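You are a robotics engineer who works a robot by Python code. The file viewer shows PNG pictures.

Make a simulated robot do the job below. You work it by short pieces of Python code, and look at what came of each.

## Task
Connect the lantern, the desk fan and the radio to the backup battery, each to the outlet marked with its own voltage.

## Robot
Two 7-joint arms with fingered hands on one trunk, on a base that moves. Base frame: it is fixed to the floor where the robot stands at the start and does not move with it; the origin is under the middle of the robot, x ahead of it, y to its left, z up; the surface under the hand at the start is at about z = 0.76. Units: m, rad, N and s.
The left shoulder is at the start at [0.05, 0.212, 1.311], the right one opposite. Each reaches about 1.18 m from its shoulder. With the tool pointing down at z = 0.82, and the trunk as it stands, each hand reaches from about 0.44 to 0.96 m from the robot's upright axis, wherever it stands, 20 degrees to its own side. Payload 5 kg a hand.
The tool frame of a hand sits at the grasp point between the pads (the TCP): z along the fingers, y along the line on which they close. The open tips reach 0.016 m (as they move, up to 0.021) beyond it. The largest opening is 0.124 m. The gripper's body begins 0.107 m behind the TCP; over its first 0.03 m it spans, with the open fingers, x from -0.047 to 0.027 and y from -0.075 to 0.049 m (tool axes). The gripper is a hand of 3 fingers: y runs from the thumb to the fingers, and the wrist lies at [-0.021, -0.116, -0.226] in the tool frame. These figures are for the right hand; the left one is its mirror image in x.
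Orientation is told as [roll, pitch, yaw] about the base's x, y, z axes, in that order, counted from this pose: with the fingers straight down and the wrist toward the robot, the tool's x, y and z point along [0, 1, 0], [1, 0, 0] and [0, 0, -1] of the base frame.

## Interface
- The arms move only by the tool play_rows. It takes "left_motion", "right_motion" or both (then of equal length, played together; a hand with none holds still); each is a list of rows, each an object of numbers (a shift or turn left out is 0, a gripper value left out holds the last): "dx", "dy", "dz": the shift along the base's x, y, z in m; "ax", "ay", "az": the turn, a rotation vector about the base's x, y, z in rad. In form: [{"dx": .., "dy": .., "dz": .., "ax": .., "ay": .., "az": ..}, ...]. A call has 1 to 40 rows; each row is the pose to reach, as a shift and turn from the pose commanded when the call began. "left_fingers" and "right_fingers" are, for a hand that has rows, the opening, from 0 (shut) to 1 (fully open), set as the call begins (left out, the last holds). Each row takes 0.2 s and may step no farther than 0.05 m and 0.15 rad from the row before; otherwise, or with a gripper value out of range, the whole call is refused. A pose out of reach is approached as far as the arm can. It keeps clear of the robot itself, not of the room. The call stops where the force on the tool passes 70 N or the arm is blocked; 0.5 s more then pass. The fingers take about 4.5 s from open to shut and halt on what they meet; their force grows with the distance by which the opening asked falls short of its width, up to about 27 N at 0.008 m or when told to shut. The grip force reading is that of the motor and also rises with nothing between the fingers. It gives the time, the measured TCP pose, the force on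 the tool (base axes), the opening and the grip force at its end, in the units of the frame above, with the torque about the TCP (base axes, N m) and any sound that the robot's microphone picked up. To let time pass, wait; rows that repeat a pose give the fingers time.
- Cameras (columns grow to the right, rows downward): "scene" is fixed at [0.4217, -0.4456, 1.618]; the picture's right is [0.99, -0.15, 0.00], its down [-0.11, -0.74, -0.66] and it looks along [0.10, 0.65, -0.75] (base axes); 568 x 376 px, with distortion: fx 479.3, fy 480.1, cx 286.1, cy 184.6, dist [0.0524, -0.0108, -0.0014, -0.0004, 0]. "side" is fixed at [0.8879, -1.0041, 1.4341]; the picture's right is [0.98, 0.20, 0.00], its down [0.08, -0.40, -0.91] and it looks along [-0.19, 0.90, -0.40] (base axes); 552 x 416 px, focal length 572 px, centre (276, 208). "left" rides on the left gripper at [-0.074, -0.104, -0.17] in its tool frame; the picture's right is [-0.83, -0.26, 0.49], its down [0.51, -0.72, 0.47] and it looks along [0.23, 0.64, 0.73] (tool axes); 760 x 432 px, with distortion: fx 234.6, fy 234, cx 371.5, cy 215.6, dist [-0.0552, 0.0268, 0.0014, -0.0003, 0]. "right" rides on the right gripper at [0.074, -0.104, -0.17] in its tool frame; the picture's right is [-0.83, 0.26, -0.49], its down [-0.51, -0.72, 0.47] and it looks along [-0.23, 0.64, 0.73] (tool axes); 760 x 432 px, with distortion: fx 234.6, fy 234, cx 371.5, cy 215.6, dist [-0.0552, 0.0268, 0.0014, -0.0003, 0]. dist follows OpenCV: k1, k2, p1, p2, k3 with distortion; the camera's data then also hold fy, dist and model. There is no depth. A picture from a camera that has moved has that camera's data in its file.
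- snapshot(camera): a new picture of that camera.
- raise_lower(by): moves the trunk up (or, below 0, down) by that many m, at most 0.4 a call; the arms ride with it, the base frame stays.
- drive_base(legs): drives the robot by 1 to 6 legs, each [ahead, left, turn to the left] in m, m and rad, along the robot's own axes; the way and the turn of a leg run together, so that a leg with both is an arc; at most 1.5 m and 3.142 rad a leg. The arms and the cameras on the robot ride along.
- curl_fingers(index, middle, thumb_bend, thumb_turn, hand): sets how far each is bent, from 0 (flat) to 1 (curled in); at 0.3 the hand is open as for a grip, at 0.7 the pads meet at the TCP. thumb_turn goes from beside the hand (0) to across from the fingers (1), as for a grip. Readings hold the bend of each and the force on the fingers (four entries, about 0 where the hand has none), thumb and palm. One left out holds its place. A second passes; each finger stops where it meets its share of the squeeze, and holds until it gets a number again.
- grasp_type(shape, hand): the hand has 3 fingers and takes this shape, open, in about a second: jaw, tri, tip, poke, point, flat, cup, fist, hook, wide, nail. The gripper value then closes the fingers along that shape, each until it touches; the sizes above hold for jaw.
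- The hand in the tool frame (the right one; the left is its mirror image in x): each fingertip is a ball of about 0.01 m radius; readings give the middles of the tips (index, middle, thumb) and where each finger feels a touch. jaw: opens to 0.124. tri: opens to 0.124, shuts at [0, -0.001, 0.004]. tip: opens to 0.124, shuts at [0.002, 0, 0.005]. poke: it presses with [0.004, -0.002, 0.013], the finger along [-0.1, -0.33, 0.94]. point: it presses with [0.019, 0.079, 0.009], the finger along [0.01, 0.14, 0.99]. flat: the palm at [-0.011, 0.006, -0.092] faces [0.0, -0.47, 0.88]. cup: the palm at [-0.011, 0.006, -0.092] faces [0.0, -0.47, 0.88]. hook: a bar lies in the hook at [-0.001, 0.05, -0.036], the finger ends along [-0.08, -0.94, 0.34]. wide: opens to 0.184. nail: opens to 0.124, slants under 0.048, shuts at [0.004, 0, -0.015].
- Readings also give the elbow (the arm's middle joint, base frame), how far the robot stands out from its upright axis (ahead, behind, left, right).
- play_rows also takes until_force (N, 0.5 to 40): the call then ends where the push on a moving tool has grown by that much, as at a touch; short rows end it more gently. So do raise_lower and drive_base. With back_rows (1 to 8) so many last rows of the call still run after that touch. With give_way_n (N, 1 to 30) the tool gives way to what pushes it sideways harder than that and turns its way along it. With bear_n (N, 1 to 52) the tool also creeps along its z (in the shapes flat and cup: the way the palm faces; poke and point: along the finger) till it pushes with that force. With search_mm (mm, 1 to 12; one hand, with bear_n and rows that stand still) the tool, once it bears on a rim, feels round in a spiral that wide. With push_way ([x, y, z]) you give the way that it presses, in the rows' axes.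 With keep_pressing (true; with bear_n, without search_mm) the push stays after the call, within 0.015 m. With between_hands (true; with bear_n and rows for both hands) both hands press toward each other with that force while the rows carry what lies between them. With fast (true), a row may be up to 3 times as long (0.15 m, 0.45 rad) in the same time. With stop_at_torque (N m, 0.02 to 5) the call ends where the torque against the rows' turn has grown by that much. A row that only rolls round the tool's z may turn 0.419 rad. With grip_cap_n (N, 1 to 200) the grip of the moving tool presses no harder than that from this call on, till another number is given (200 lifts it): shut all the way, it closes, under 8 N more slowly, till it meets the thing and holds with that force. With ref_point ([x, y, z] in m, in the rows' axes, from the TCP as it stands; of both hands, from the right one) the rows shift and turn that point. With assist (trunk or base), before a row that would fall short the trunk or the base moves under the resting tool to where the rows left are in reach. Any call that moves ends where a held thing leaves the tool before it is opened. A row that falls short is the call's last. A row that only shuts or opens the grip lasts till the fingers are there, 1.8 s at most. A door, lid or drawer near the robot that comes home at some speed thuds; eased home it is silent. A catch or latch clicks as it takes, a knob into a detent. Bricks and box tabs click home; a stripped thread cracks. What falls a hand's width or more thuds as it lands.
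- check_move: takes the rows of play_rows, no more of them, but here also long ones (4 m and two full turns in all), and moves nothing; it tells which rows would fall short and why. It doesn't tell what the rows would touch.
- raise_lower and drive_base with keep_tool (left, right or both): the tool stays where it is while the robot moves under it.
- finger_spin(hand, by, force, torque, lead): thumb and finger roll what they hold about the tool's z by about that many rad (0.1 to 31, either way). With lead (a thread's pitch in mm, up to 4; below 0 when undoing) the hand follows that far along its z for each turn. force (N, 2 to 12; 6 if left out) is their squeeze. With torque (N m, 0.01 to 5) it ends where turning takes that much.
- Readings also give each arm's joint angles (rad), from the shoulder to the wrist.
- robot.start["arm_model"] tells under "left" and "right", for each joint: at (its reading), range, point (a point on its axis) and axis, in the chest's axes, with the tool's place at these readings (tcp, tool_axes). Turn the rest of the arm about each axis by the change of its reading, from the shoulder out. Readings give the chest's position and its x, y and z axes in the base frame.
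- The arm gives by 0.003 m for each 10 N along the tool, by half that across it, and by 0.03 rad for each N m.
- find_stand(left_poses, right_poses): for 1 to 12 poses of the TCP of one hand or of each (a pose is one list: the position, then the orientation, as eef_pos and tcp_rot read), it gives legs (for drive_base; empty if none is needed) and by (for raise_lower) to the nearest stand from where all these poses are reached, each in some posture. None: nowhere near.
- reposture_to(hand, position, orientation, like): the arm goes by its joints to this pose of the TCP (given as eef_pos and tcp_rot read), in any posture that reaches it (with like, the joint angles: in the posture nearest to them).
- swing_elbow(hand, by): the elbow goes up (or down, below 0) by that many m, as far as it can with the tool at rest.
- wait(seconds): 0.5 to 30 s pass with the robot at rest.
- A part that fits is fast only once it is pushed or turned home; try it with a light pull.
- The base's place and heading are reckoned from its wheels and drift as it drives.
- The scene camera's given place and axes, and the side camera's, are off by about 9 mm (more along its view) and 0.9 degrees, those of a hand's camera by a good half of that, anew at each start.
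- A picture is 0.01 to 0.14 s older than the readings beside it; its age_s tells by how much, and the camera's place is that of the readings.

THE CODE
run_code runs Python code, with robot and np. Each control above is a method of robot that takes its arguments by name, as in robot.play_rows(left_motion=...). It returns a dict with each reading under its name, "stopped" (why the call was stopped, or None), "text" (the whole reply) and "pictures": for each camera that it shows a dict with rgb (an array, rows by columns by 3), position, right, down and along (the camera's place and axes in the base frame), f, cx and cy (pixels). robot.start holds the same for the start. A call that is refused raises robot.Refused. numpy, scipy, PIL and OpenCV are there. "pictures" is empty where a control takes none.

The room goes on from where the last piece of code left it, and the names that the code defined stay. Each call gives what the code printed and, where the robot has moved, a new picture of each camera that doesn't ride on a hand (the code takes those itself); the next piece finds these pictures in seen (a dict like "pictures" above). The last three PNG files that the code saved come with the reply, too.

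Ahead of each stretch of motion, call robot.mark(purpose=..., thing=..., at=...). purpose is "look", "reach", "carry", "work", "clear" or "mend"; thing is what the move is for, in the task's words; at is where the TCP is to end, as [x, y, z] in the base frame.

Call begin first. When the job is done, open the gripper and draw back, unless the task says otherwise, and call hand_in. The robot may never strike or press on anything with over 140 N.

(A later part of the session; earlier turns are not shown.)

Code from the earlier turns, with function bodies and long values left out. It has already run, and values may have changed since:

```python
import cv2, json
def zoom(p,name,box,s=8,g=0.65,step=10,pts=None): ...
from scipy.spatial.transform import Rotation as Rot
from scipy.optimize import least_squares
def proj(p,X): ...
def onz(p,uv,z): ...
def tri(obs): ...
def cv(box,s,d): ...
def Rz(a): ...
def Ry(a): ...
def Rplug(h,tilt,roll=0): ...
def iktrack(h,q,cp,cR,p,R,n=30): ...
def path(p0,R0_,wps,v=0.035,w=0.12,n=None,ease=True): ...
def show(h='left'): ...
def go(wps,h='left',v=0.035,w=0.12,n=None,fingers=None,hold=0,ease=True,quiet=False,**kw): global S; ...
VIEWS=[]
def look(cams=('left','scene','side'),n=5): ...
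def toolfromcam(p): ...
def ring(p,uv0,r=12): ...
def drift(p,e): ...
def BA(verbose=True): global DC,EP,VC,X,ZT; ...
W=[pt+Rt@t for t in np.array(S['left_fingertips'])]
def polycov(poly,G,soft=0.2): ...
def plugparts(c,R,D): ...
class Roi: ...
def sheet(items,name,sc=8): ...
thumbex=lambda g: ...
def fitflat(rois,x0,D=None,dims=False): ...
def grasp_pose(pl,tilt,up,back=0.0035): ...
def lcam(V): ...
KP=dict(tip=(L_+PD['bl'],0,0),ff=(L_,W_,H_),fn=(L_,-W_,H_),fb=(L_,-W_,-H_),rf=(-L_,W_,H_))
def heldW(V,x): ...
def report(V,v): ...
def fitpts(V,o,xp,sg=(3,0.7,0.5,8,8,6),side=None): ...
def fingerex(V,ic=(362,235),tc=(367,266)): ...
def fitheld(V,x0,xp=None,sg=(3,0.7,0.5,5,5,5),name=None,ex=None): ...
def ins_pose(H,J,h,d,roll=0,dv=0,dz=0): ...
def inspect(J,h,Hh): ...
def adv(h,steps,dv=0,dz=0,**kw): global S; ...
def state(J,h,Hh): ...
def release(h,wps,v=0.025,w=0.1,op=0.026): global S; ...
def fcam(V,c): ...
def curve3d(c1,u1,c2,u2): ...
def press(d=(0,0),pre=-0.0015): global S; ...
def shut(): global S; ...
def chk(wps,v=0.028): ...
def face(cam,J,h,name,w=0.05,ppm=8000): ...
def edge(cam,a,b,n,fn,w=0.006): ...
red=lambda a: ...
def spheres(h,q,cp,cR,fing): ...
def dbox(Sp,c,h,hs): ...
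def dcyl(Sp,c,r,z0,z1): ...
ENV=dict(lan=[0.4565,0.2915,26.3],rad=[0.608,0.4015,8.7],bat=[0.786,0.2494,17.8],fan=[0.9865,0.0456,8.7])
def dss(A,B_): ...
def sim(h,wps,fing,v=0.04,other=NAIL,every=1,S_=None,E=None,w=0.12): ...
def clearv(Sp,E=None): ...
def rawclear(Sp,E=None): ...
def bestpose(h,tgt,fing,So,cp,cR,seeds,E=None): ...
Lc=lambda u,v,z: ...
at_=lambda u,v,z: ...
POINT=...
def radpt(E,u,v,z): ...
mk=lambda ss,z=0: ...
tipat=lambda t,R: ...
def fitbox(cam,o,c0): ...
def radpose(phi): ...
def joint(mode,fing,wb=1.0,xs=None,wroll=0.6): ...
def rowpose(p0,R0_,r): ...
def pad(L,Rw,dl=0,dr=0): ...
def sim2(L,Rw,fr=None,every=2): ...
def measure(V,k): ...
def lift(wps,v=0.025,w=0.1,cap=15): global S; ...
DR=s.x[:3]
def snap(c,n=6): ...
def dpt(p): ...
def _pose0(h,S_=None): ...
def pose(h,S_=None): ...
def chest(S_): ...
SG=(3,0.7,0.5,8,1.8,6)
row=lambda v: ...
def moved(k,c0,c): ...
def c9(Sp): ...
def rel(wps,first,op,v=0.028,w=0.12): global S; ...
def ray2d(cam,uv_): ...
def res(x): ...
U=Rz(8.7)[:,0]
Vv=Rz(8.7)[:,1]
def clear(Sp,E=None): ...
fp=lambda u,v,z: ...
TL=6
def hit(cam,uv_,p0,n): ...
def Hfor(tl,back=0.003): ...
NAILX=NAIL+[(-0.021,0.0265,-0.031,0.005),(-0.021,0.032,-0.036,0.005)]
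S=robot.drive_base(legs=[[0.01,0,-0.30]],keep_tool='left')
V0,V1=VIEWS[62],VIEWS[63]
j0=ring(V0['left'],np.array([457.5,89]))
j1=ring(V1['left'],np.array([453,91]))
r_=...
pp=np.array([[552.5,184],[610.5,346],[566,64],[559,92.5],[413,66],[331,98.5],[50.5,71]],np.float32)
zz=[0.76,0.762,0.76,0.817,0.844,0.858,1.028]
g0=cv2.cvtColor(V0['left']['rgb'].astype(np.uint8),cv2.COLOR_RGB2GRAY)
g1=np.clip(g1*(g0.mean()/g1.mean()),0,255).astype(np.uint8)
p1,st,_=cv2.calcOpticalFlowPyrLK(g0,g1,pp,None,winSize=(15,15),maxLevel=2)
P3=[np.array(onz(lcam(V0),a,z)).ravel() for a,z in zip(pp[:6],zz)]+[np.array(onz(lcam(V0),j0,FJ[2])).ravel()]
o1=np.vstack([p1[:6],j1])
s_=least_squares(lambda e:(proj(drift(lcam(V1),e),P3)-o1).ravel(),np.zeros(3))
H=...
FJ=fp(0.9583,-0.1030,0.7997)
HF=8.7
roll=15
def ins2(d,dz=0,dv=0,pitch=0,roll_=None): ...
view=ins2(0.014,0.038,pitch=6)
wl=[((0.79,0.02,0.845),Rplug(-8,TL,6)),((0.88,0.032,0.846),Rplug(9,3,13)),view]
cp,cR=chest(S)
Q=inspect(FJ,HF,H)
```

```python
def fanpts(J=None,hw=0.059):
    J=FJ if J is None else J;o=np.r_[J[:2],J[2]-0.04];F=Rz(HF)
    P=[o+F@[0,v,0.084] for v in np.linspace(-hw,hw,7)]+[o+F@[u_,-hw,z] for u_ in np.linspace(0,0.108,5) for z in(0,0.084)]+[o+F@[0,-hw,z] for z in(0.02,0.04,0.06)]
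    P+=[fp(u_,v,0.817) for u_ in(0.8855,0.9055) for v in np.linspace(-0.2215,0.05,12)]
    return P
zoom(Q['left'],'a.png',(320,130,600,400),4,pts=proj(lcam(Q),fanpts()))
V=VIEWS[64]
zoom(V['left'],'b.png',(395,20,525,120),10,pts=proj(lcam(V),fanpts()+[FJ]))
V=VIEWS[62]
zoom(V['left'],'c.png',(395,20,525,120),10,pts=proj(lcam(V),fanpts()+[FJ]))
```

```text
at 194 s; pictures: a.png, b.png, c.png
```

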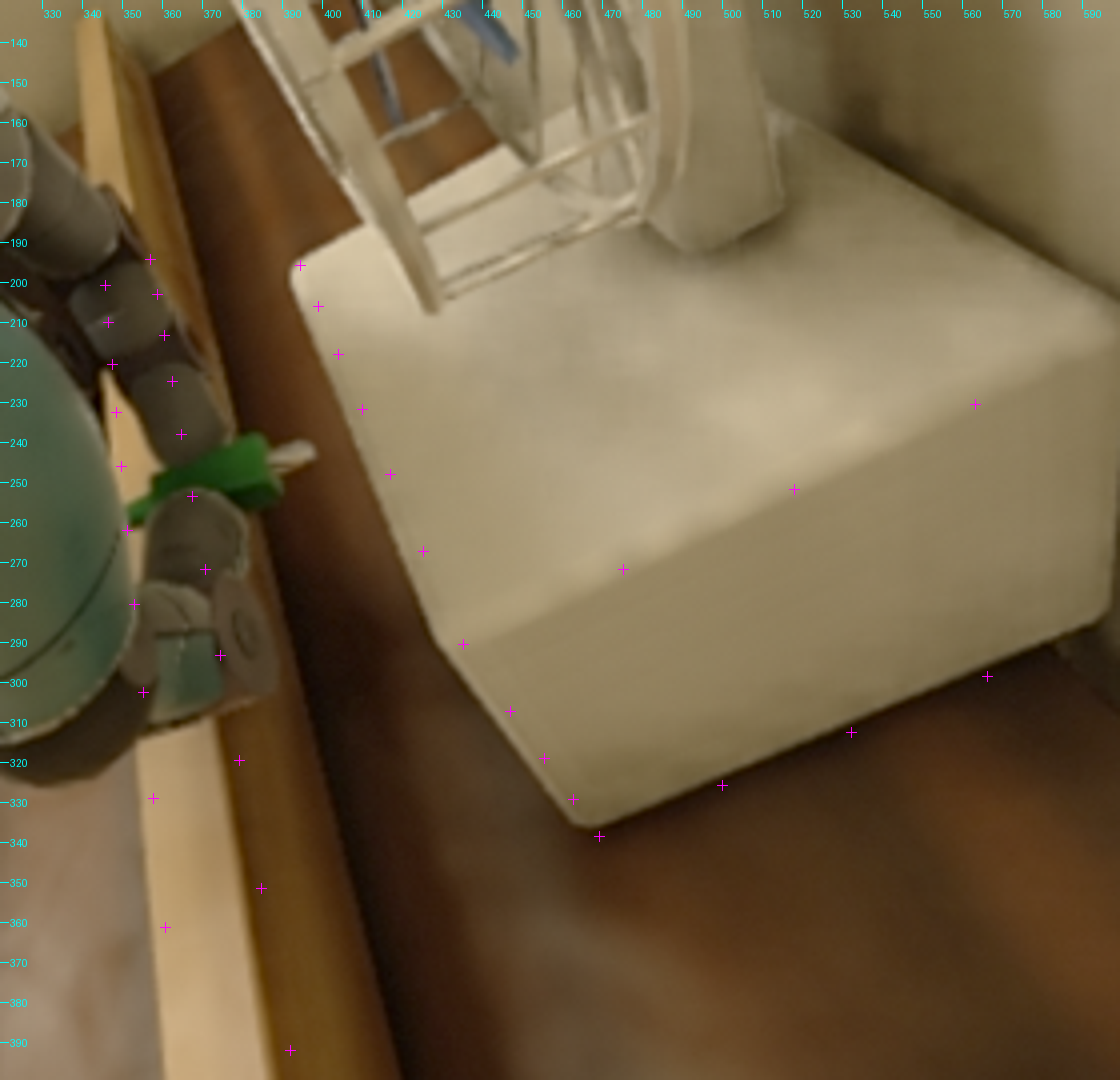

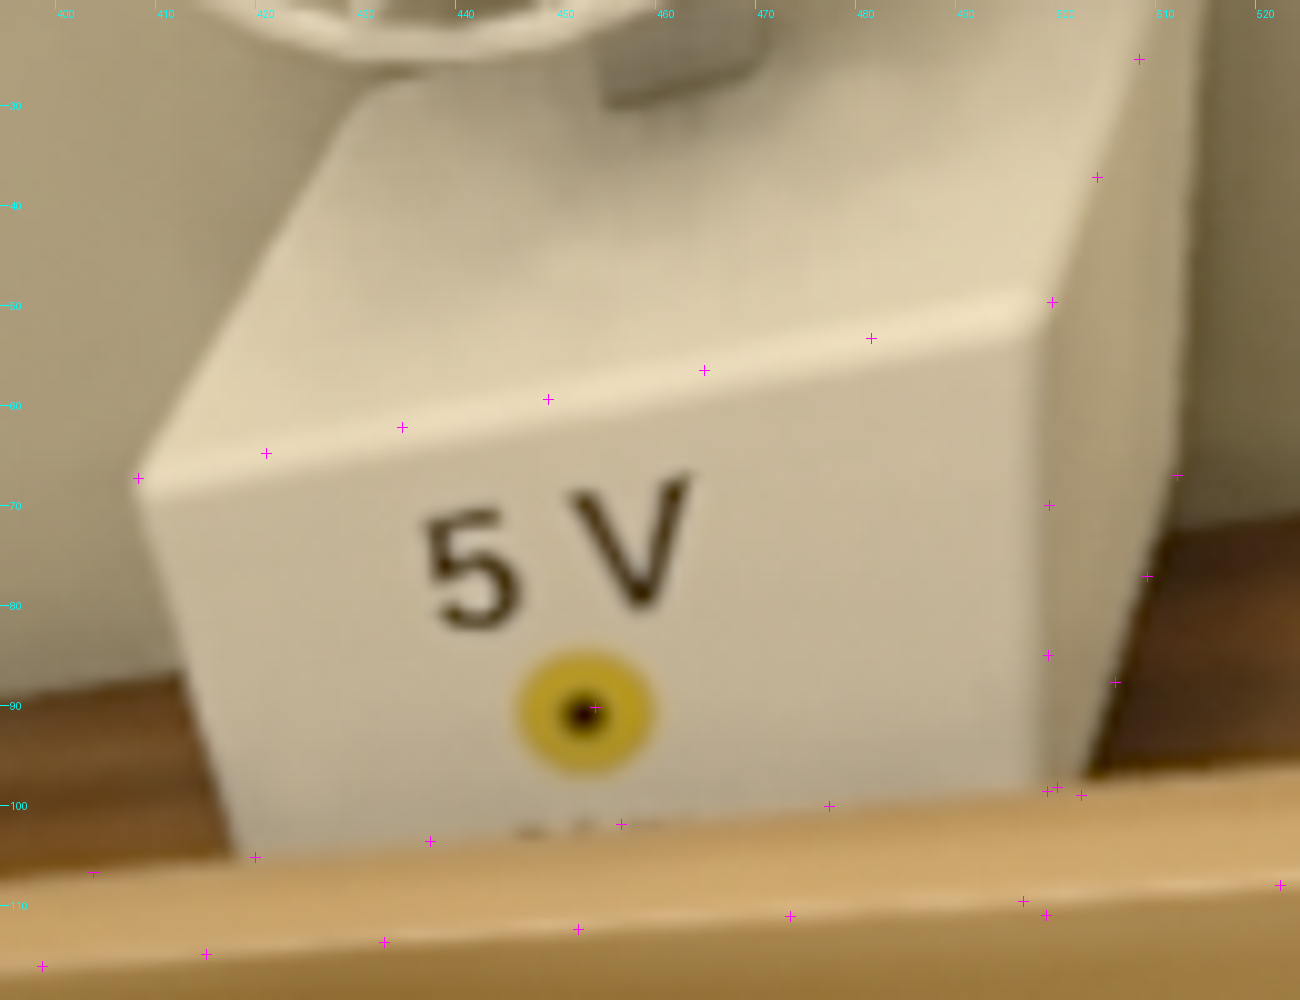

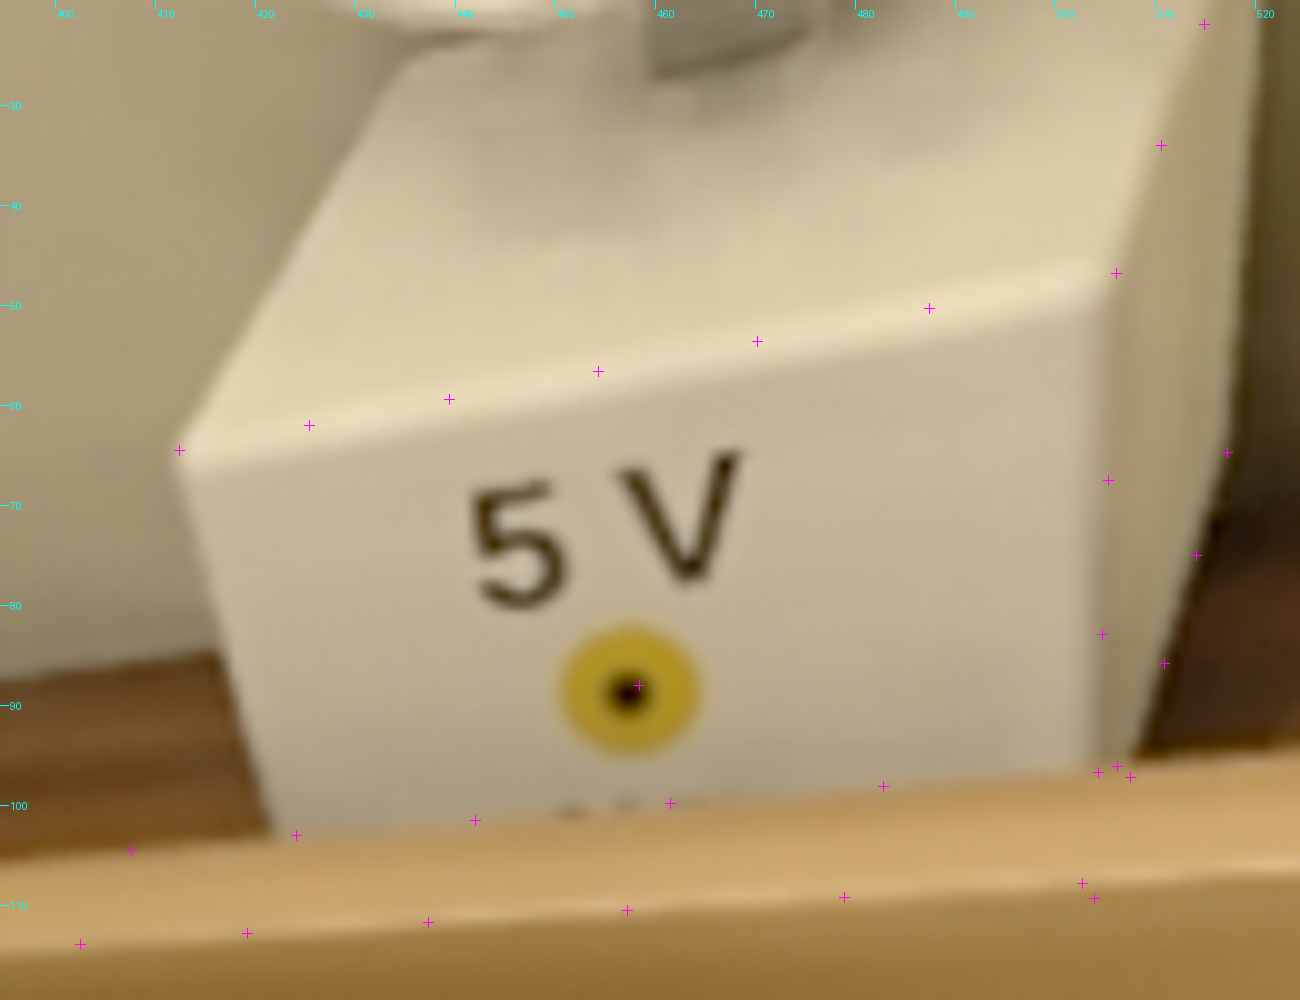

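```python
from scipy.ndimage import map_coordinates
# fan model g: u,v,heading,hw,height,depth,r,jack dv,jack z  (mm / deg)
G0=np.array([958.3,-103.0,8.7,59,84,108,3,0,40.])
def fedge(g,nm,cam,ts):
    hw,ht,dp,r=g[3:7];o=fp(g[0]/1e3,g[1]/1e3,0.76);F=Rz(g[2])
    E={'TF':((r,-hw,ht-r),(r,hw,ht-r),(-1,0,1)),'BF':((r,-hw,r),(r,hw,r),(-1,0,-1)),'FR':((r,-hw+r,0),(r,-hw+r,ht),(-1,-1,0)),'FL':((r,hw-r,0),(r,hw-r,ht),(-1,1,0)),
       'BR':((0,-hw+r,r),(dp,-hw+r,r),(0,-1,-1)),'TL':((0,hw-r,ht-r),(dp,hw-r,ht-r),(0,1,1))}[nm]
    a,b=[o+F@np.array(x)/1e3 for x in E[:2]];n=np.cross(b-a,a-cam['position']);n/=np.linalg.norm(n);n*=np.sign(n@F@E[2])
    P=a+np.outer(ts,b-a)+n*r/1e3;p=proj(cam,P);t=proj(cam,P+(b-a)*1e-3)-p;nn=np.c_[t[:,1],-t[:,0]];nn/=np.linalg.norm(nn,axis=1)[:,None]
    nn*=np.sign(np.sum(nn*(proj(cam,P+n*1e-3)-p),1))[:,None];return p,nn
def fjack(g): return fp(g[0]/1e3,g[1]/1e3,0.76)+Rz(g[2])@[0,g[7]/1e3,g[8]/1e3]
def findedge(img,p,nn,w):
    s=np.arange(-w,w+.01,0.25);out=[]
    for a,n in zip(p,nn):
        t=np.array([n[1],-n[0]]);pr_=np.mean([map_coordinates(img,((a+k*t)+np.outer(s,n)).T[::-1],order=3) for k in(-1,0,1)],0)
        d=-np.gradient(pr_);i=d.argmax();sl=slice(max(i-4,0),i+5);ww=np.clip(d[sl],0,None)**2;out.append(a+n*np.sum(ww*s[sl])/ww.sum())
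    return np.array(out)
def offc(cam,x):  # world shift (mm) and turn (deg) about the jack
    R=Rot.from_rotvec(np.radians(x[3:])).as_matrix();q=dict(cam);q['position']=FJ+R@(cam['position']-FJ)+x[:3]/1e3
    for k in('right','down','along'):q[k]=R@cam[k]
    return q
ls=np.linspace
EN=dict(TF=ls(.08,.92,12),FR=ls(.12,.88,8),BR=ls(.08,.7,10),TL=ls(.05,.14,3))
EFar=dict(FL=ls(.25,.45,4),TL=ls(.1,.9,6),BR=ls(.35,.8,5))
sets=[(lcam(VIEWS[65]),EN,None,(4,0.4)),(lcam(VIEWS[62]),EFar,j0,(2,0.3)),(lcam(VIEWS[64]),EFar,j1,(2,0.3)),
      (fcam(VIEWS[63],'scene'),dict(FL=ls(.15,.85,5),TL=ls(.05,.13,2),BF=ls(.1,.9,6),BR=ls(.1,.55,4)),ring(VIEWS[63]['scene'],np.array([519,237.]),8),(1,0.1)),
      (fcam(VIEWS[63],'side'),dict(FL=ls(.15,.85,5),TL=ls(.06,.24,3),BF=ls(.1,.9,6),BR=ls(.1,.7,5)),np.array([410.4,288.6]),(1,0.1))]
x=np.r_[G0,np.zeros(6*len(sets))];x[9:12]=U*3-Vv*1.5
for it,w in enumerate((4,2.5,2)):
    meas=[]
    for i,(cam,E,j,sg) in enumerate(sets):
        c_=offc(cam,x[9+6*i:15+6*i]);img=np.asarray(cam['rgb'],float).mean(2)
        meas.append({k:findedge(img,*fedge(x[:9],k,c_,ts),w) for k,ts in E.items()})
    def res(x):
        r=[(x[:9]-G0)/np.array([5,5,3,3,3,.1,1,0.7,0.7])]
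        for i,(cam,E,j,sg) in enumerate(sets):
            o=x[9+6*i:15+6*i];c_=offc(cam,o);r+=[o[:3]/sg[0],o[3:]/sg[1]]
            for k,ts in E.items():
                p,nn=fedge(x[:9],k,c_,ts);r.append(np.sum((meas[i][k]-p)*nn,1)/0.5)
            if j is not None: r.append((proj(c_,fjack(x[:9]))[0]-j)/0.25)
        return np.concatenate(r)
    s_=least_squares(res,x,loss='soft_l1');x=s_.x
G=x[:9].copy();print('fan',np.round(G,2),'rms',np.sqrt(np.mean(s_.fun**2)))
for i in range(len(sets)): print(np.round(Rz(8.7).T@x[9+6*i:12+6*i],1),np.round(x[12+6*i:15+6*i],2))
print('sd',np.round(np.sqrt(np.diag(np.linalg.inv(s_.jac.T@s_.jac)))[:15],2))
OFF=x[9:15].copy()
zoom(Q['left'],'a.png',(320,130,600,400),4,pts=proj(offc(lcam(Q),OFF),fanpts(fjack(G),G[3]/1e3)))
```

```text
fan [ 957.89 -103.54    8.83   60.16   84.31  108.      3.34    0.03   39.83] rms 0.240440426956784
[ 3.6 -1.9 -0.8] [ 0.06  0.17 -0.08]
[ 0.7 -1.5 -0.1] [ 0.03 -0.01  0.  ]
[ 0.7 -1.5 -0.2] [ 0.   -0.   -0.01]
[-0.3  0.9  0.2] [0.   0.   0.01]
[-0.2  0.  -0. ] [-0. -0. -0.]
sd [0.84 1.03 0.26 0.35 0.65 0.1  0.86 0.34 0.52 0.85 1.08 0.89 0.37 0.24 0.27]
at 194 s; pictures: a.png
```

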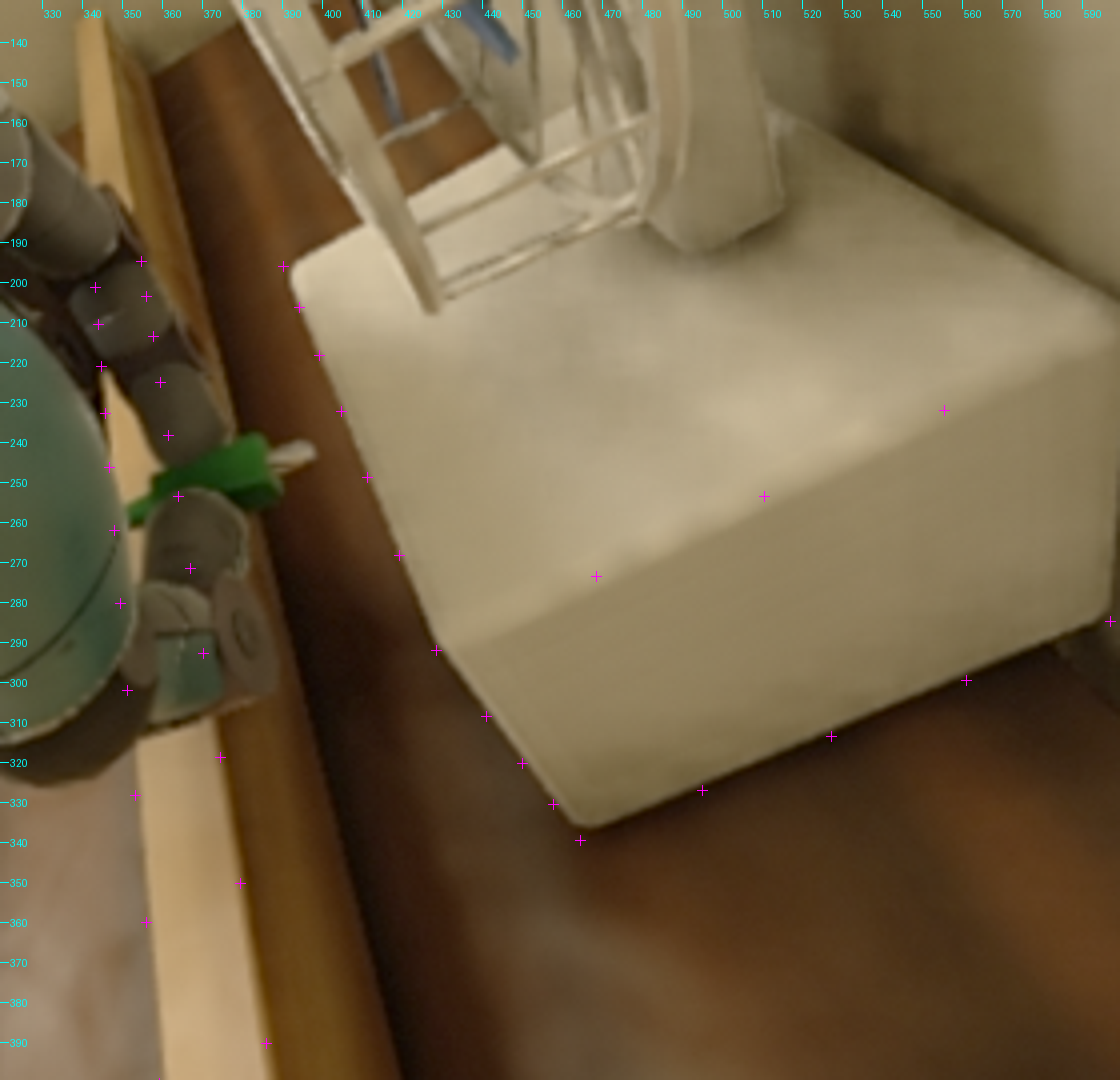

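```python
FJ0=FJ.copy();FJ=fjack(G);HF=G[2]
def locate(V,o0=None,E=None):
    global OFF
    E=E or EN;cam=lcam(V);img=np.asarray(cam['rgb'],float).mean(2);o=np.array(OFF if o0 is None else o0);pri=o.copy()
    for w in(4,2.5,2):
        meas={k:findedge(img,*fedge(G,k,offc(cam,o),ts),w) for k,ts in E.items()}
        def res(o):
            r=[(o[:3]-pri[:3])/1.5,o[3:]/0.3]
            for k,ts in E.items():
                p,nn=fedge(G,k,offc(cam,o),ts);r.append(np.sum((meas[k]-p)*nn,1)/0.5)
            return np.concatenate(r)
        s=least_squares(res,o,loss='soft_l1');o=s.x
    print('off',np.round(Rz(HF).T@o[:3],1),np.round(o[3:],2),'rms %.2f'%np.sqrt(np.mean(s.fun**2)),'max %.1f'%np.abs(s.fun).max());OFF=o
    W=dict(V);W['left']=offc(V['left'],o);return W
def tiprel(W):
    c,R=heldW(W,H);e=Rot.from_matrix(R).as_euler('ZYX',degrees=True)
    print('tip rel jack',np.round(Rz(HF).T@(c+R@KP['tip']-FJ)*1e3,1),'hpr',np.round(e,1),'sleeve end rel rail edge',np.round(((c-R[:,0]*0.0263)@U-0.9055)*1e3,1),np.round(((c-R[:,0]*0.0263)[2]-0.817)*1e3,1))
def goT(W,wps,v,w=0.05,**kw):
    global S
    p0,R0_=toolfromcam(W['left']);S=robot.play_rows(left_motion=path(p0,R0_,wps,v,w),**kw)
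    print('t',S['time'],S['stopped'],'F',np.round(Rz(HF).T@S['left_force'],1),'M',S['left_moment'],S['left_finger forces'],S.get('heard'),np.round(S['left_joint angles'],2))
def insp():
    global Q,W
    Q=look(('left','side'),n=8);W=locate(Q);tiprel(W);c,R=heldW(W,H)
    zoom(Q['left'],'a.png',(335,200,445,300),12,pts=proj(lcam(W),[c+R@v for v in KP.values()]+[FJ]))
    zoom(Q['side'],'b.png',(350,250,430,315),13,pts=proj(fcam(Q,'side'),[c+R@KP['tip'],FJ,c-R[:,0]*0.0263]))
W=locate(Q)
H=fitpts(W,cv((335,200,445,300),12,dict(tip=(756,503),ff=(597,447),fn=(640,577),fb=(675,648),rf=(262,590))),H,sg=SG);tiprel(W)
tg=ins2(0.003,0.008,pitch=17)
cp,cR=chest(S)
for a in((0.003,0.008,0,17),(0.0005,0,0,17)):
    q,e,pts=iktrack('left',S['left_joint angles'],cp,cR,*ins2(*a));print(a,np.round(q,2),clear(spheres('left',q,cp,cR,NAILX),dict(ENV,fan=list((FJ+U*0.054)[:2])+[HF])))
robot.mark(purpose='carry',thing='green plug to the desk fan',at=list(map(float,tg[0])))
goT(W,[ins2(0.005,0.022,pitch=13),tg],0.006,until_force=3)
insp()
```

```text
off [ 3.6 -2.  -0.8] [ 0.03  0.14 -0.07] rms 0.19 max 0.5
held [-9.5 -2.8 -9.9 -1.9 -2.9 -9.3] tip [0.9529 0.0424 0.8376] tip in tool [-0.0324 -0.0035 -0.0062] heading 8.0 pitch(down) 6.7
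  res [ 0.7 -0.9  0.2  0.3 -0.9  0.3  0.6  0.3 -0.8 -0.1 -0.3 -0.   0.3 -0.1  0.3 -0.4]
tip rel jack [-9.5  1.3 37.8] hpr [8.  6.7 5.5] sleeve end rel rail edge -6.3 26.4
(0.003, 0.008, 0, 17) [ 1.18 -0.13  0.12  0.78 -1.08 -1.78  1.52] {'fan': (0.0123, 19), 'cage': (0.0121, 11), 'wallB': (0.0294, 2), 'tab': (0.0449, 15), 'rail': (0.0095, 15)}
(0.0005, 0, 0, 17) [ 1.19 -0.12  0.09  0.74 -1.05 -1.78  1.55] {'fan': (0.0067, 19), 'cage': (0.0096, 11), 'wallB': (0.0269, 2), 'tab': (0.0369, 15), 'rail': (0.012, 15)}
t 196.0 None F [-0.6 -0.5  0.2] M [-0.02, 0.05, 0.03] [17.8, 0.0, 0.1, 0.0, 17.7, 0.1] None [ 1.18  0.02 -0.27  0.81 -0.68 -1.92  1.63]
view 66
off [ 1.7 -2.1  1.2] [ 0.56  0.63 -0.32] rms 0.82 max 2.1
tip rel jack [-2.5 -3.5  9.7] hpr [ 8.6 17.2  6.2] sleeve end rel rail edge 2.6 7.1
at 196 s; pictures: scene, side, a.png, b.png
```

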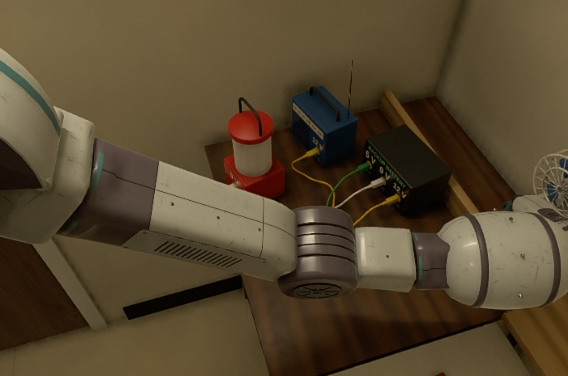

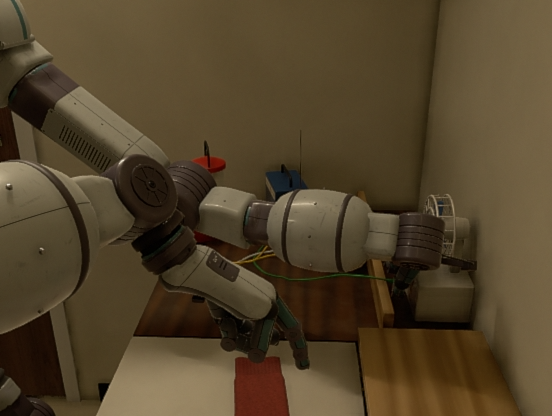

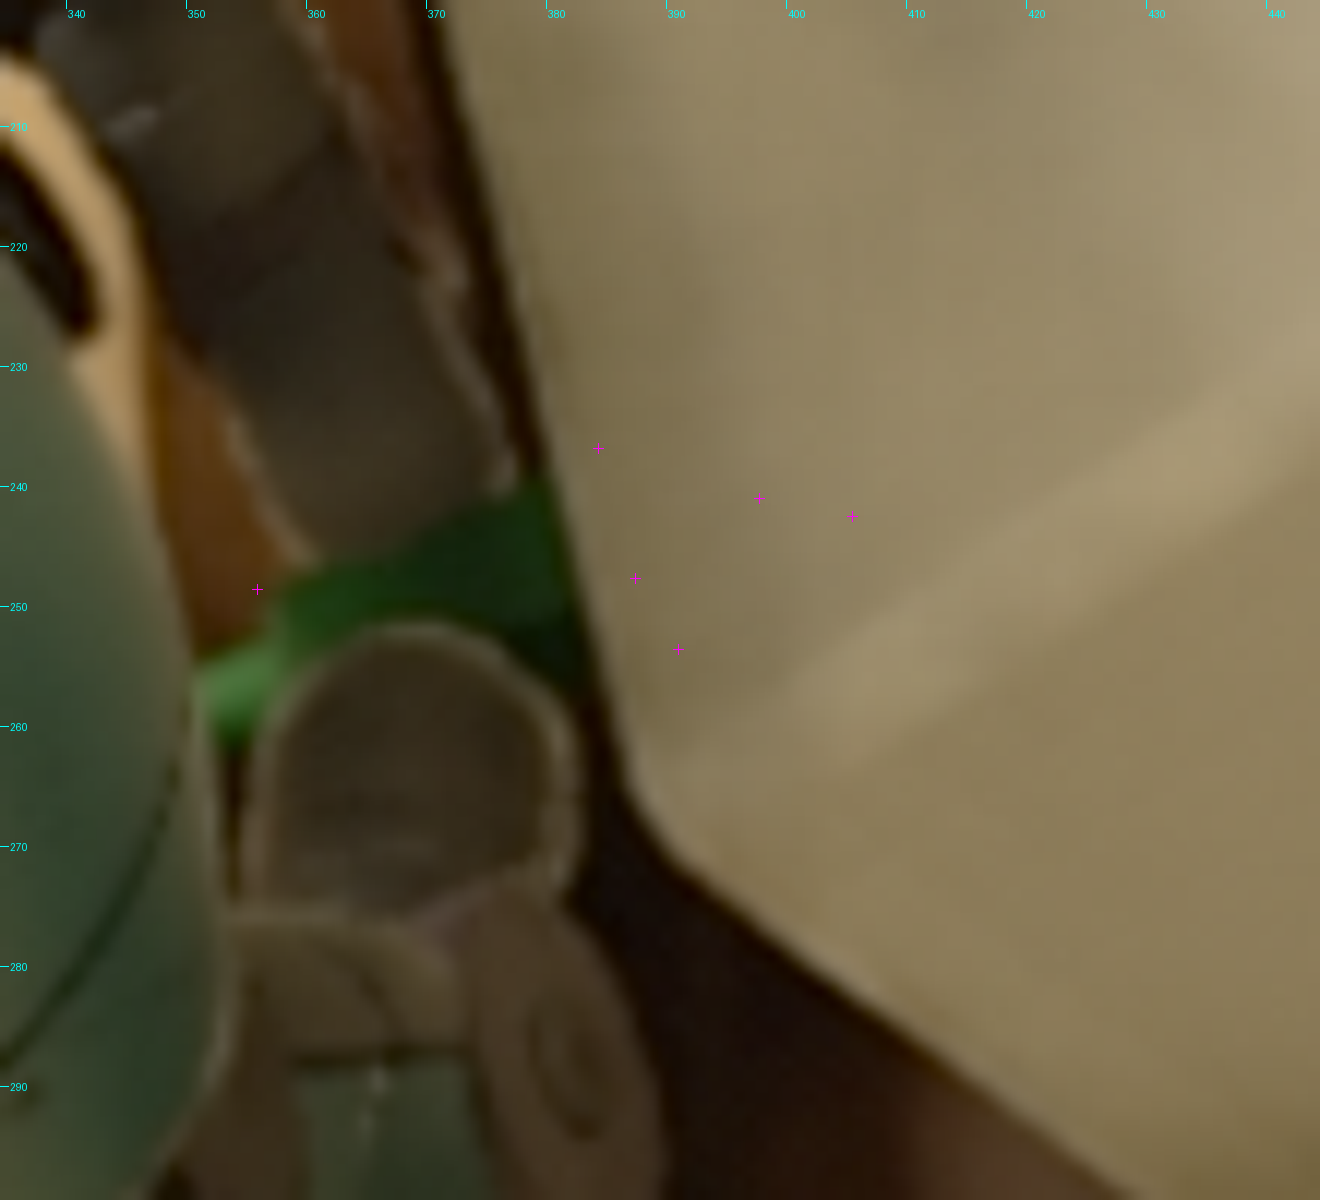

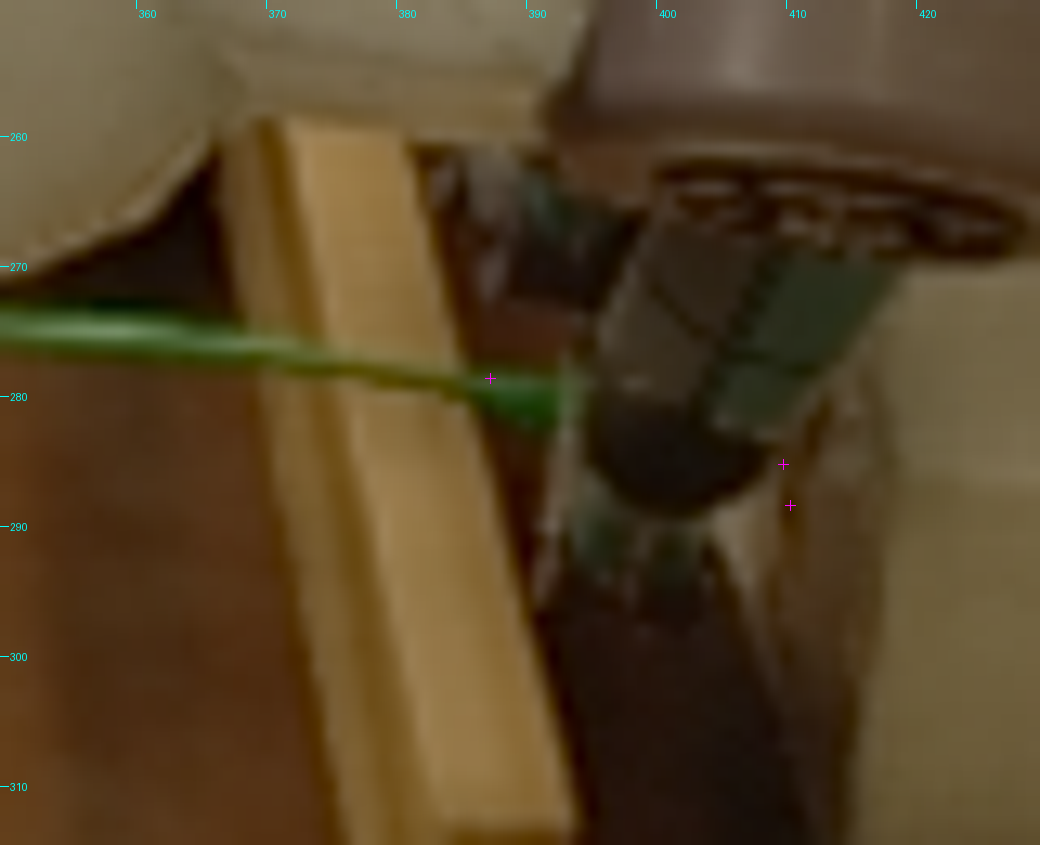

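```python
zoom(Q['left'],'a.png',(320,130,640,400),4,pts=np.vstack([fedge(G,k,lcam(W),ts)[0] for k,ts in EN.items()]+[proj(lcam(W),[fp(u_,v,0.817) for u_ in(0.8855,0.9055) for v in np.linspace(-0.2215,-0.12,5)])]))
```

```text
at 196 s; pictures: a.png
```

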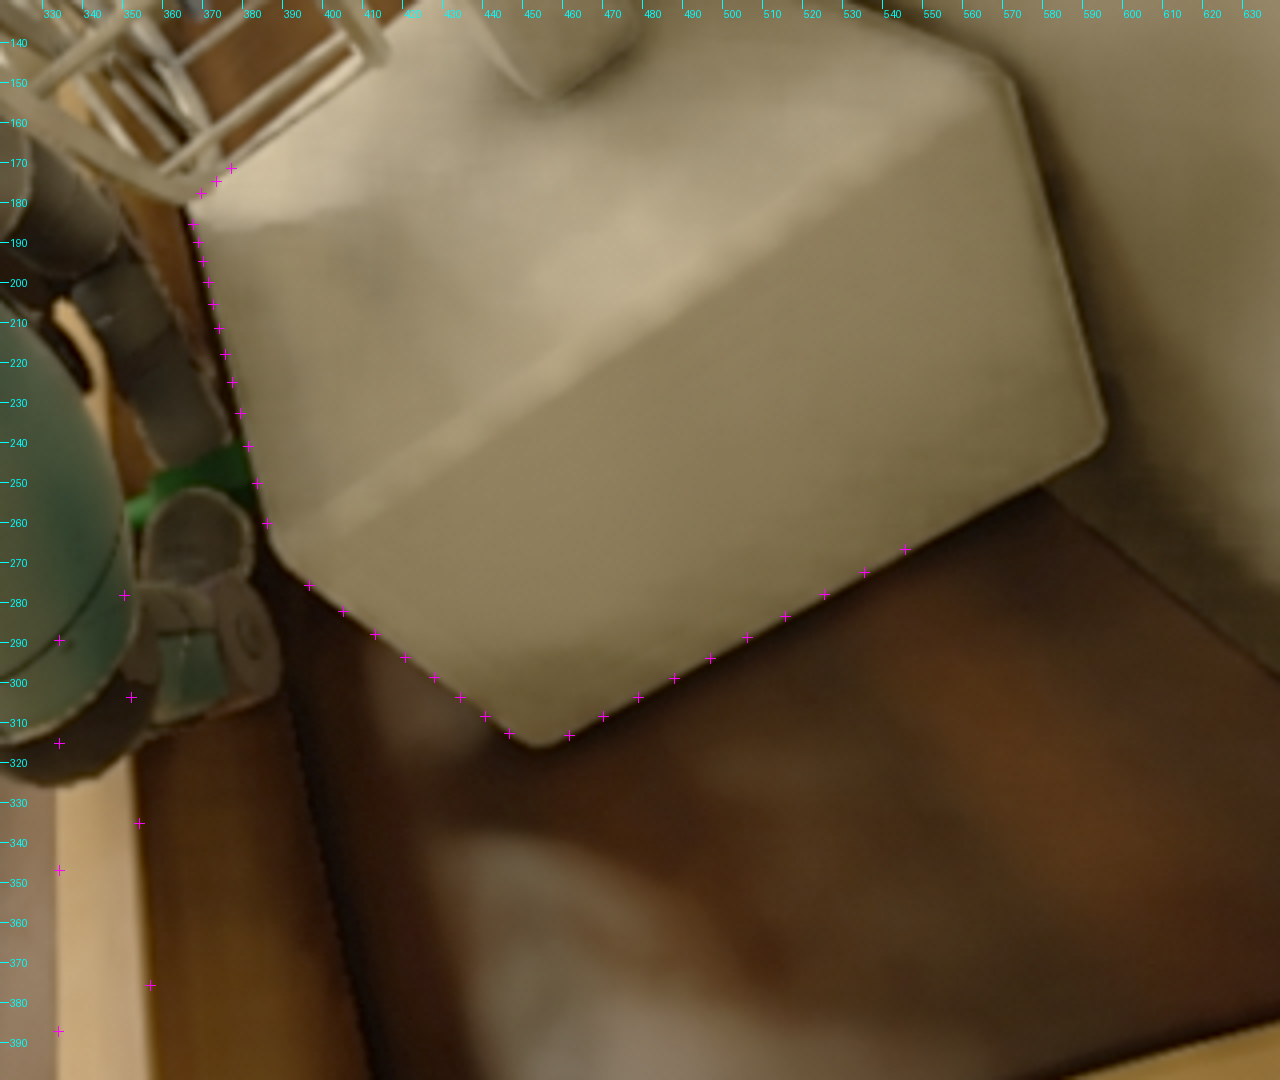

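```python
def fedge(g,nm,cam,ts):
    hw,ht,dp,r=g[3:7];o=fp(g[0]/1e3,g[1]/1e3,0.76);F=Rz(g[2])
    E={'TF':((r,-hw,ht-r),(r,hw,ht-r),(-1,0,1)),'BF':((r,-hw,r),(r,hw,r),(-1,0,-1)),'FR':((r,-hw+r,0),(r,-hw+r,ht),(-1,-1,0)),'FL':((r,hw-r,0),(r,hw-r,ht),(-1,1,0)),
       'BR':((0,-hw+r,r),(dp,-hw+r,r),(0,-1,-1)),'TL':((0,hw-r,ht-r),(dp,hw-r,ht-r),(0,1,1)),'KR':((dp-r,-hw+r,0),(dp-r,-hw+r,ht),(1,-1,0)),
       'rB':((g[9],-221,57),(g[9],-121,57),(1,0,0)),'rF':((g[10],-221,57),(g[10],-121,57),(-1,0,0))}[nm]
    if nm[0]=='r': o=np.array([0,0,0.76]);F=Rz(8.7);r=0
    a,b=[o+F@np.array(x)/1e3 for x in E[:2]];n=np.cross(b-a,a-cam['position']);n/=np.linalg.norm(n);n*=np.sign(n@F@E[2])
    P=a+np.outer(ts,b-a)+n*r/1e3;p=proj(cam,P);t=proj(cam,P+(b-a)*1e-3)-p;nn=np.c_[t[:,1],-t[:,0]];nn/=np.linalg.norm(nn,axis=1)[:,None]
    nn*=np.sign(np.sum(nn*(proj(cam,P+n*1e-3)-p),1))[:,None];return p,nn
E65=dict(EN,rB=ls(0.15,0.45,4),rF=ls(0.15,0.5,4))
E66=dict(TF=ls(.08,.8,12),FR=ls(.12,.88,8),BR=ls(.08,.8,10),KR=ls(.15,.8,6),rB=ls(0.02,0.36,4),rF=ls(0.02,0.36,4))
def joint(sets,x):
    G1=np.r_[G0,905.5,885.5];n=11
    for it,w in enumerate((4,2.5,2)):
        meas=[]
        for i,(cam,E,j,sg) in enumerate(sets):
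            c_=offc(cam,x[n+6*i:n+6+6*i]);img=np.asarray(cam['rgb'],float).mean(2)
            meas.append({k:findedge(img,*fedge(x[:n],k,c_,ts),w) for k,ts in E.items()})
        def res(x,pr=False):
            r=[(x[:n]-G1)/np.array([5,5,3,3,3,3,1,0.7,0.7,2,2])]
            for i,(cam,E,j,sg) in enumerate(sets):
                o=x[n+6*i:n+6+6*i];c_=offc(cam,o);r+=[o[:3]/sg[0],o[3:]/sg[1]];t=''
                for k,ts in E.items():
                    p,nn=fedge(x[:n],k,c_,ts);r.append(np.sum((meas[i][k]-p)*nn,1)/0.5);t+=' %s %.1f..%.1f'%(k,r[-1][0]/2,r[-1][-1]/2)
                if j is not None: r.append((proj(c_,fjack(x[:n]))[0]-j)/0.25)
                if pr: print(np.round(Rz(8.7).T@o[:3],1),np.round(o[3:],2),t)
            return np.concatenate(r)
        s_=least_squares(res,x,loss='soft_l1');x=s_.x
    print('fan',np.round(x[:n],2));res(x,True);return x
sets[0]=(sets[0][0],E65,None,(4,0.3));sets=sets[:5]+[(lcam(VIEWS[66]),E66,None,(4,0.3))]
xx=joint(sets,np.r_[x[:9],905.5,885.5,x[9:],OFF])
G=xx[:11].copy();FJ=fjack(G);HF=G[2];EN=E66
W=locate(Q,xx[-6:]);tiprel(W)
print('reading only');tiprel(Q);state(FJ,HF,H)
```

```text
code123:16: RuntimeWarning: invalid value encountered in divide
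  d=-np.gradient(pr_);i=d.argmax();sl=slice(max(i-4,0),i+5);ww=np.clip(d[sl],0,None)**2;out.append(a+n*np.sum(ww*s[sl])/ww.sum())
Traceback (most recent call last):
  File "code126", line 31, in <module>
    xx=joint(sets,np.r_[x[:9],905.5,885.5,x[9:],OFF])
  File "code126", line 28, in joint
    s_=least_squares(res,x,loss='soft_l1');x=s_.x
ValueError: Residuals are not finite in the initial point.
at 196 s; pictures: none, as the robot has not moved
```

```python
def findedge(img,p,nn,w):
    s=np.arange(-w,w+.01,0.25);out=[]
    for a,n in zip(p,nn):
        t=np.array([n[1],-n[0]]);pr_=np.mean([map_coordinates(img,((a+k*t)+np.outer(s,n)).T[::-1],order=1) for k in(-1,0,1)],0)
        d=-np.gradient(pr_);i=d.argmax();sl=slice(max(i-6,0),i+7);ww=np.clip(d[sl],0,None)**2+1e-9;out.append(a+n*np.sum(ww*s[sl])/ww.sum())
    return np.array(out)
E66['rB']=ls(0.03,0.28,4);E66['rF']=ls(0.03,0.3,4);E65['rB']=ls(0.05,0.4,4);E65['rF']=ls(0.05,0.45,4)
xx=joint(sets,np.r_[x[:9],905.5,885.5,x[9:],OFF])
G=xx[:11].copy();FJ=fjack(G);HF=G[2];EN=E66
W=locate(Q,xx[-6:]);tiprel(W)
print('reading only');tiprel(Q);state(FJ,HF,H)
```

```text
fan [ 957.81 -103.53    8.8    60.07   84.56  107.15    3.35    0.01   39.93  904.58  886.71]
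[ 3.6 -1.9 -0.6] [ 0.    0.09 -0.12]  TF 0.1..-0.0 FR -0.1..-0.1 BR -0.0..0.1 TL -0.0..-0.1 rB 0.1..0.5 rF -1.3..0.3
[ 0.6 -1.4  0. ] [ 0.03 -0.02 -0.  ]  FL -0.0..0.2 TL -0.2..0.1 BR 0.1..-0.0
[ 0.7 -1.5 -0.1] [ 0.01 -0.   -0.01]  FL 0.1..0.1 TL -0.1..0.1 BR -0.0..0.1
[-0.3  1.   0.1] [0. 0. 0.]  FL -0.1..-0.1 TL -0.1..0.0 BF -0.1..-0.0 BR -0.1..0.1
[-0.2  0.1  0. ] [ 0.  0. -0.]  FL 0.0..-0.1 TL 0.1..0.1 BF 0.0..0.1 BR -0.0..-0.0
[ 0.4 -0.7 -1.6] [-0.17  0.02 -0.03]  TF 0.1..-0.1 FR 0.0..0.0 BR 0.2..-0.1 KR 0.1..0.3 rB -0.2..0.0 rF -1.3..0.0
off [-1.   0.5 -3.8] [-0.61  0.41  0.17] rms 0.76 max 2.4
tip rel jack [-5.1 -0.8  4.6] hpr [ 8.7 17.2  5. ] sleeve end rel rail edge -0.1 2.2
reading only
tip rel jack [-4.2 -1.4  8.3] hpr [ 8.7 16.7  5.5] sleeve end rel rail edge 0.7 5.5
t 196.0 stop: None | tip-jack cam [-4.1 -1.4  8.3] read [-7.  -1.6  8.9] F [-0.6 -0.5  0.2] M [-0.02, 0.05, 0.03] grip 20.0 0.0066 [[-0.0047, 0.0049, -0.0118], None, [-0.0036, -0.0082, -0.0126]]
at 196 s; pictures: none, as the robot has not moved
```

```python
def showres(V,o,E):
    cam=offc(lcam(V),o);img=np.asarray(cam['rgb'],float).mean(2)
    for k,ts in E.items():
        p,nn=fedge(G,k,cam,ts);print(' ',k,np.round(np.sum((findedge(img,p,nn,2.5)-p)*nn,1),1))
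showres(Q,xx[-6:],E66);showres(Q,OFF,E66)
E66.pop('rF');E65.pop('rF')
xx=joint(sets,xx)
G=xx[:11].copy();FJ=fjack(G);HF=G[2]
W=locate(Q,xx[-6:]);tiprel(W);showres(Q,OFF,E66)
```

```text
TF [ 0.1  0.1  0.1  0.2  0.  -0.  -0.2 -0.   0.  -0.1 -0.1 -0.1]
  FR [ 0.  -0.2 -0.3  0.  -0.1 -0.   0.2  0. ]
  BR [ 0.2  0.1  0.1 -0.   0.  -0.   0.  -0.  -0.1 -0.1]
  KR [ 0.1 -0.5 -0.7  0.1  0.3  0.3]
  rB [-0.2 -0.1 -0.   0. ]
  rF [-1.7  0.   0.1  0. ]
  TF [-0.1 -0.  -0.   0.1 -0.1 -0.2 -0.4 -0.1 -0.2 -0.2 -0.2 -0.2]
  FR [0.9 0.7 0.4 0.6 0.4 0.3 0.4 0.1]
  BR [-0.1 -0.1 -0.2 -0.2 -0.2 -0.2 -0.2 -0.2 -0.3 -0.4]
  KR [ 0.3  0.3  0.2  0.1  0.  -0.1]
  rB [ 0.1 -0.2 -0.1  0. ]
  rF [-1.8  0.1  0.1 -0. ]
fan [ 957.97 -103.49    8.85   60.13   84.3   109.18    3.29    0.05   39.81  905.05  885.5 ]
[ 3.7 -1.9 -0.8] [ 0.05  0.14 -0.04]  TF 0.1..0.0 FR -0.1..-0.1 BR -0.0..0.1 TL -0.0..-0.1 rB 0.1..0.4
[ 0.6 -1.4 -0. ] [ 0.03 -0.02  0.01]  FL -0.0..0.2 TL -0.1..0.1 BR 0.1..0.0
[ 0.7 -1.4 -0.1] [ 0.01 -0.   -0.  ]  FL 0.1..0.1 TL -0.0..0.1 BR -0.0..0.1
[-0.3  1.   0.2] [0.   0.   0.01]  FL -0.1..-0.1 TL -0.1..0.0 BF -0.1..-0.0 BR -0.1..0.1
[-0.1  0.   0. ] [-0. -0.  0.]  FL 0.0..-0.1 TL 0.1..0.1 BF 0.1..0.1 BR -0.0..0.0
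[ 0.4 -0.6 -1.9] [0.03 0.24 0.02]  TF -0.0..0.0 FR 0.1..0.0 BR 0.1..-0.1 KR 0.1..-0.1 rB -0.1..0.0
off [ 0.4 -0.6 -1.9] [0.03 0.24 0.02] rms 0.19 max 0.8
tip rel jack [-3.9 -2.   6.6] hpr [ 8.8 16.9  5.6] sleeve end rel rail edge 1.2 3.8
  TF [-0.   0.   0.   0.1 -0.  -0.  -0.2 -0.   0.1 -0.  -0.   0. ]
  FR [ 0.1 -0.1 -0.2  0.1 -0.  -0.   0.2  0. ]
  BR [ 0.1  0.  -0.  -0.1 -0.  -0.   0.1  0.   0.  -0.1]
  KR [ 0.1  0.1  0.   0.  -0.1 -0.1]
  rB [-0.  0.  0.  0.]
at 196 s; pictures: none, as the robot has not moved
```

```python
tg=ins2(0.0008,0.0004,pitch=16)
robot.mark(purpose='carry',thing='green plug to the desk fan',at=list(map(float,tg[0])))
goT(W,[ins2(0.0016,0.0035,pitch=16.7),tg],0.0025,until_force=4)
insp();showres(Q,OFF,EN)
```

```text
t 197.5 None F [-0.1 -0.1  3.6] M [-0.01, 0.04, 0.01] [18.6, 0.1, 0.0, 0.0, 18.3, 0.0] None [ 1.18  0.02 -0.27  0.79 -0.68 -1.9   1.64]
view 67
off [ 1.3 -0.4 -0.9] [0.01 0.2  0.06] rms 0.34 max 0.9
tip rel jack [-0.9  1.   1.5] hpr [ 8.9 16.3  6. ] sleeve end rel rail edge 4.0 -1.8
  TF [ 0.1 -0.2  0.1 -0.1  0.2  0.3  0.2 -0.2 -0.4 -0.2 -0.   0. ]
  FR [-0.2  0.  -0.1 -0.2  0.2 -0.   0.2  0.1]
  BR [-0.   0.   0.1 -0.1  0.1  0.   0.   0.1 -0.1  0. ]
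  KR [ 0.1  0.   0.   0.1 -0.1 -0.2]
  rB [ 0.5 -0.  -0.1 -0.3]
at 198 s; pictures: scene, side, a.png, b.png
```

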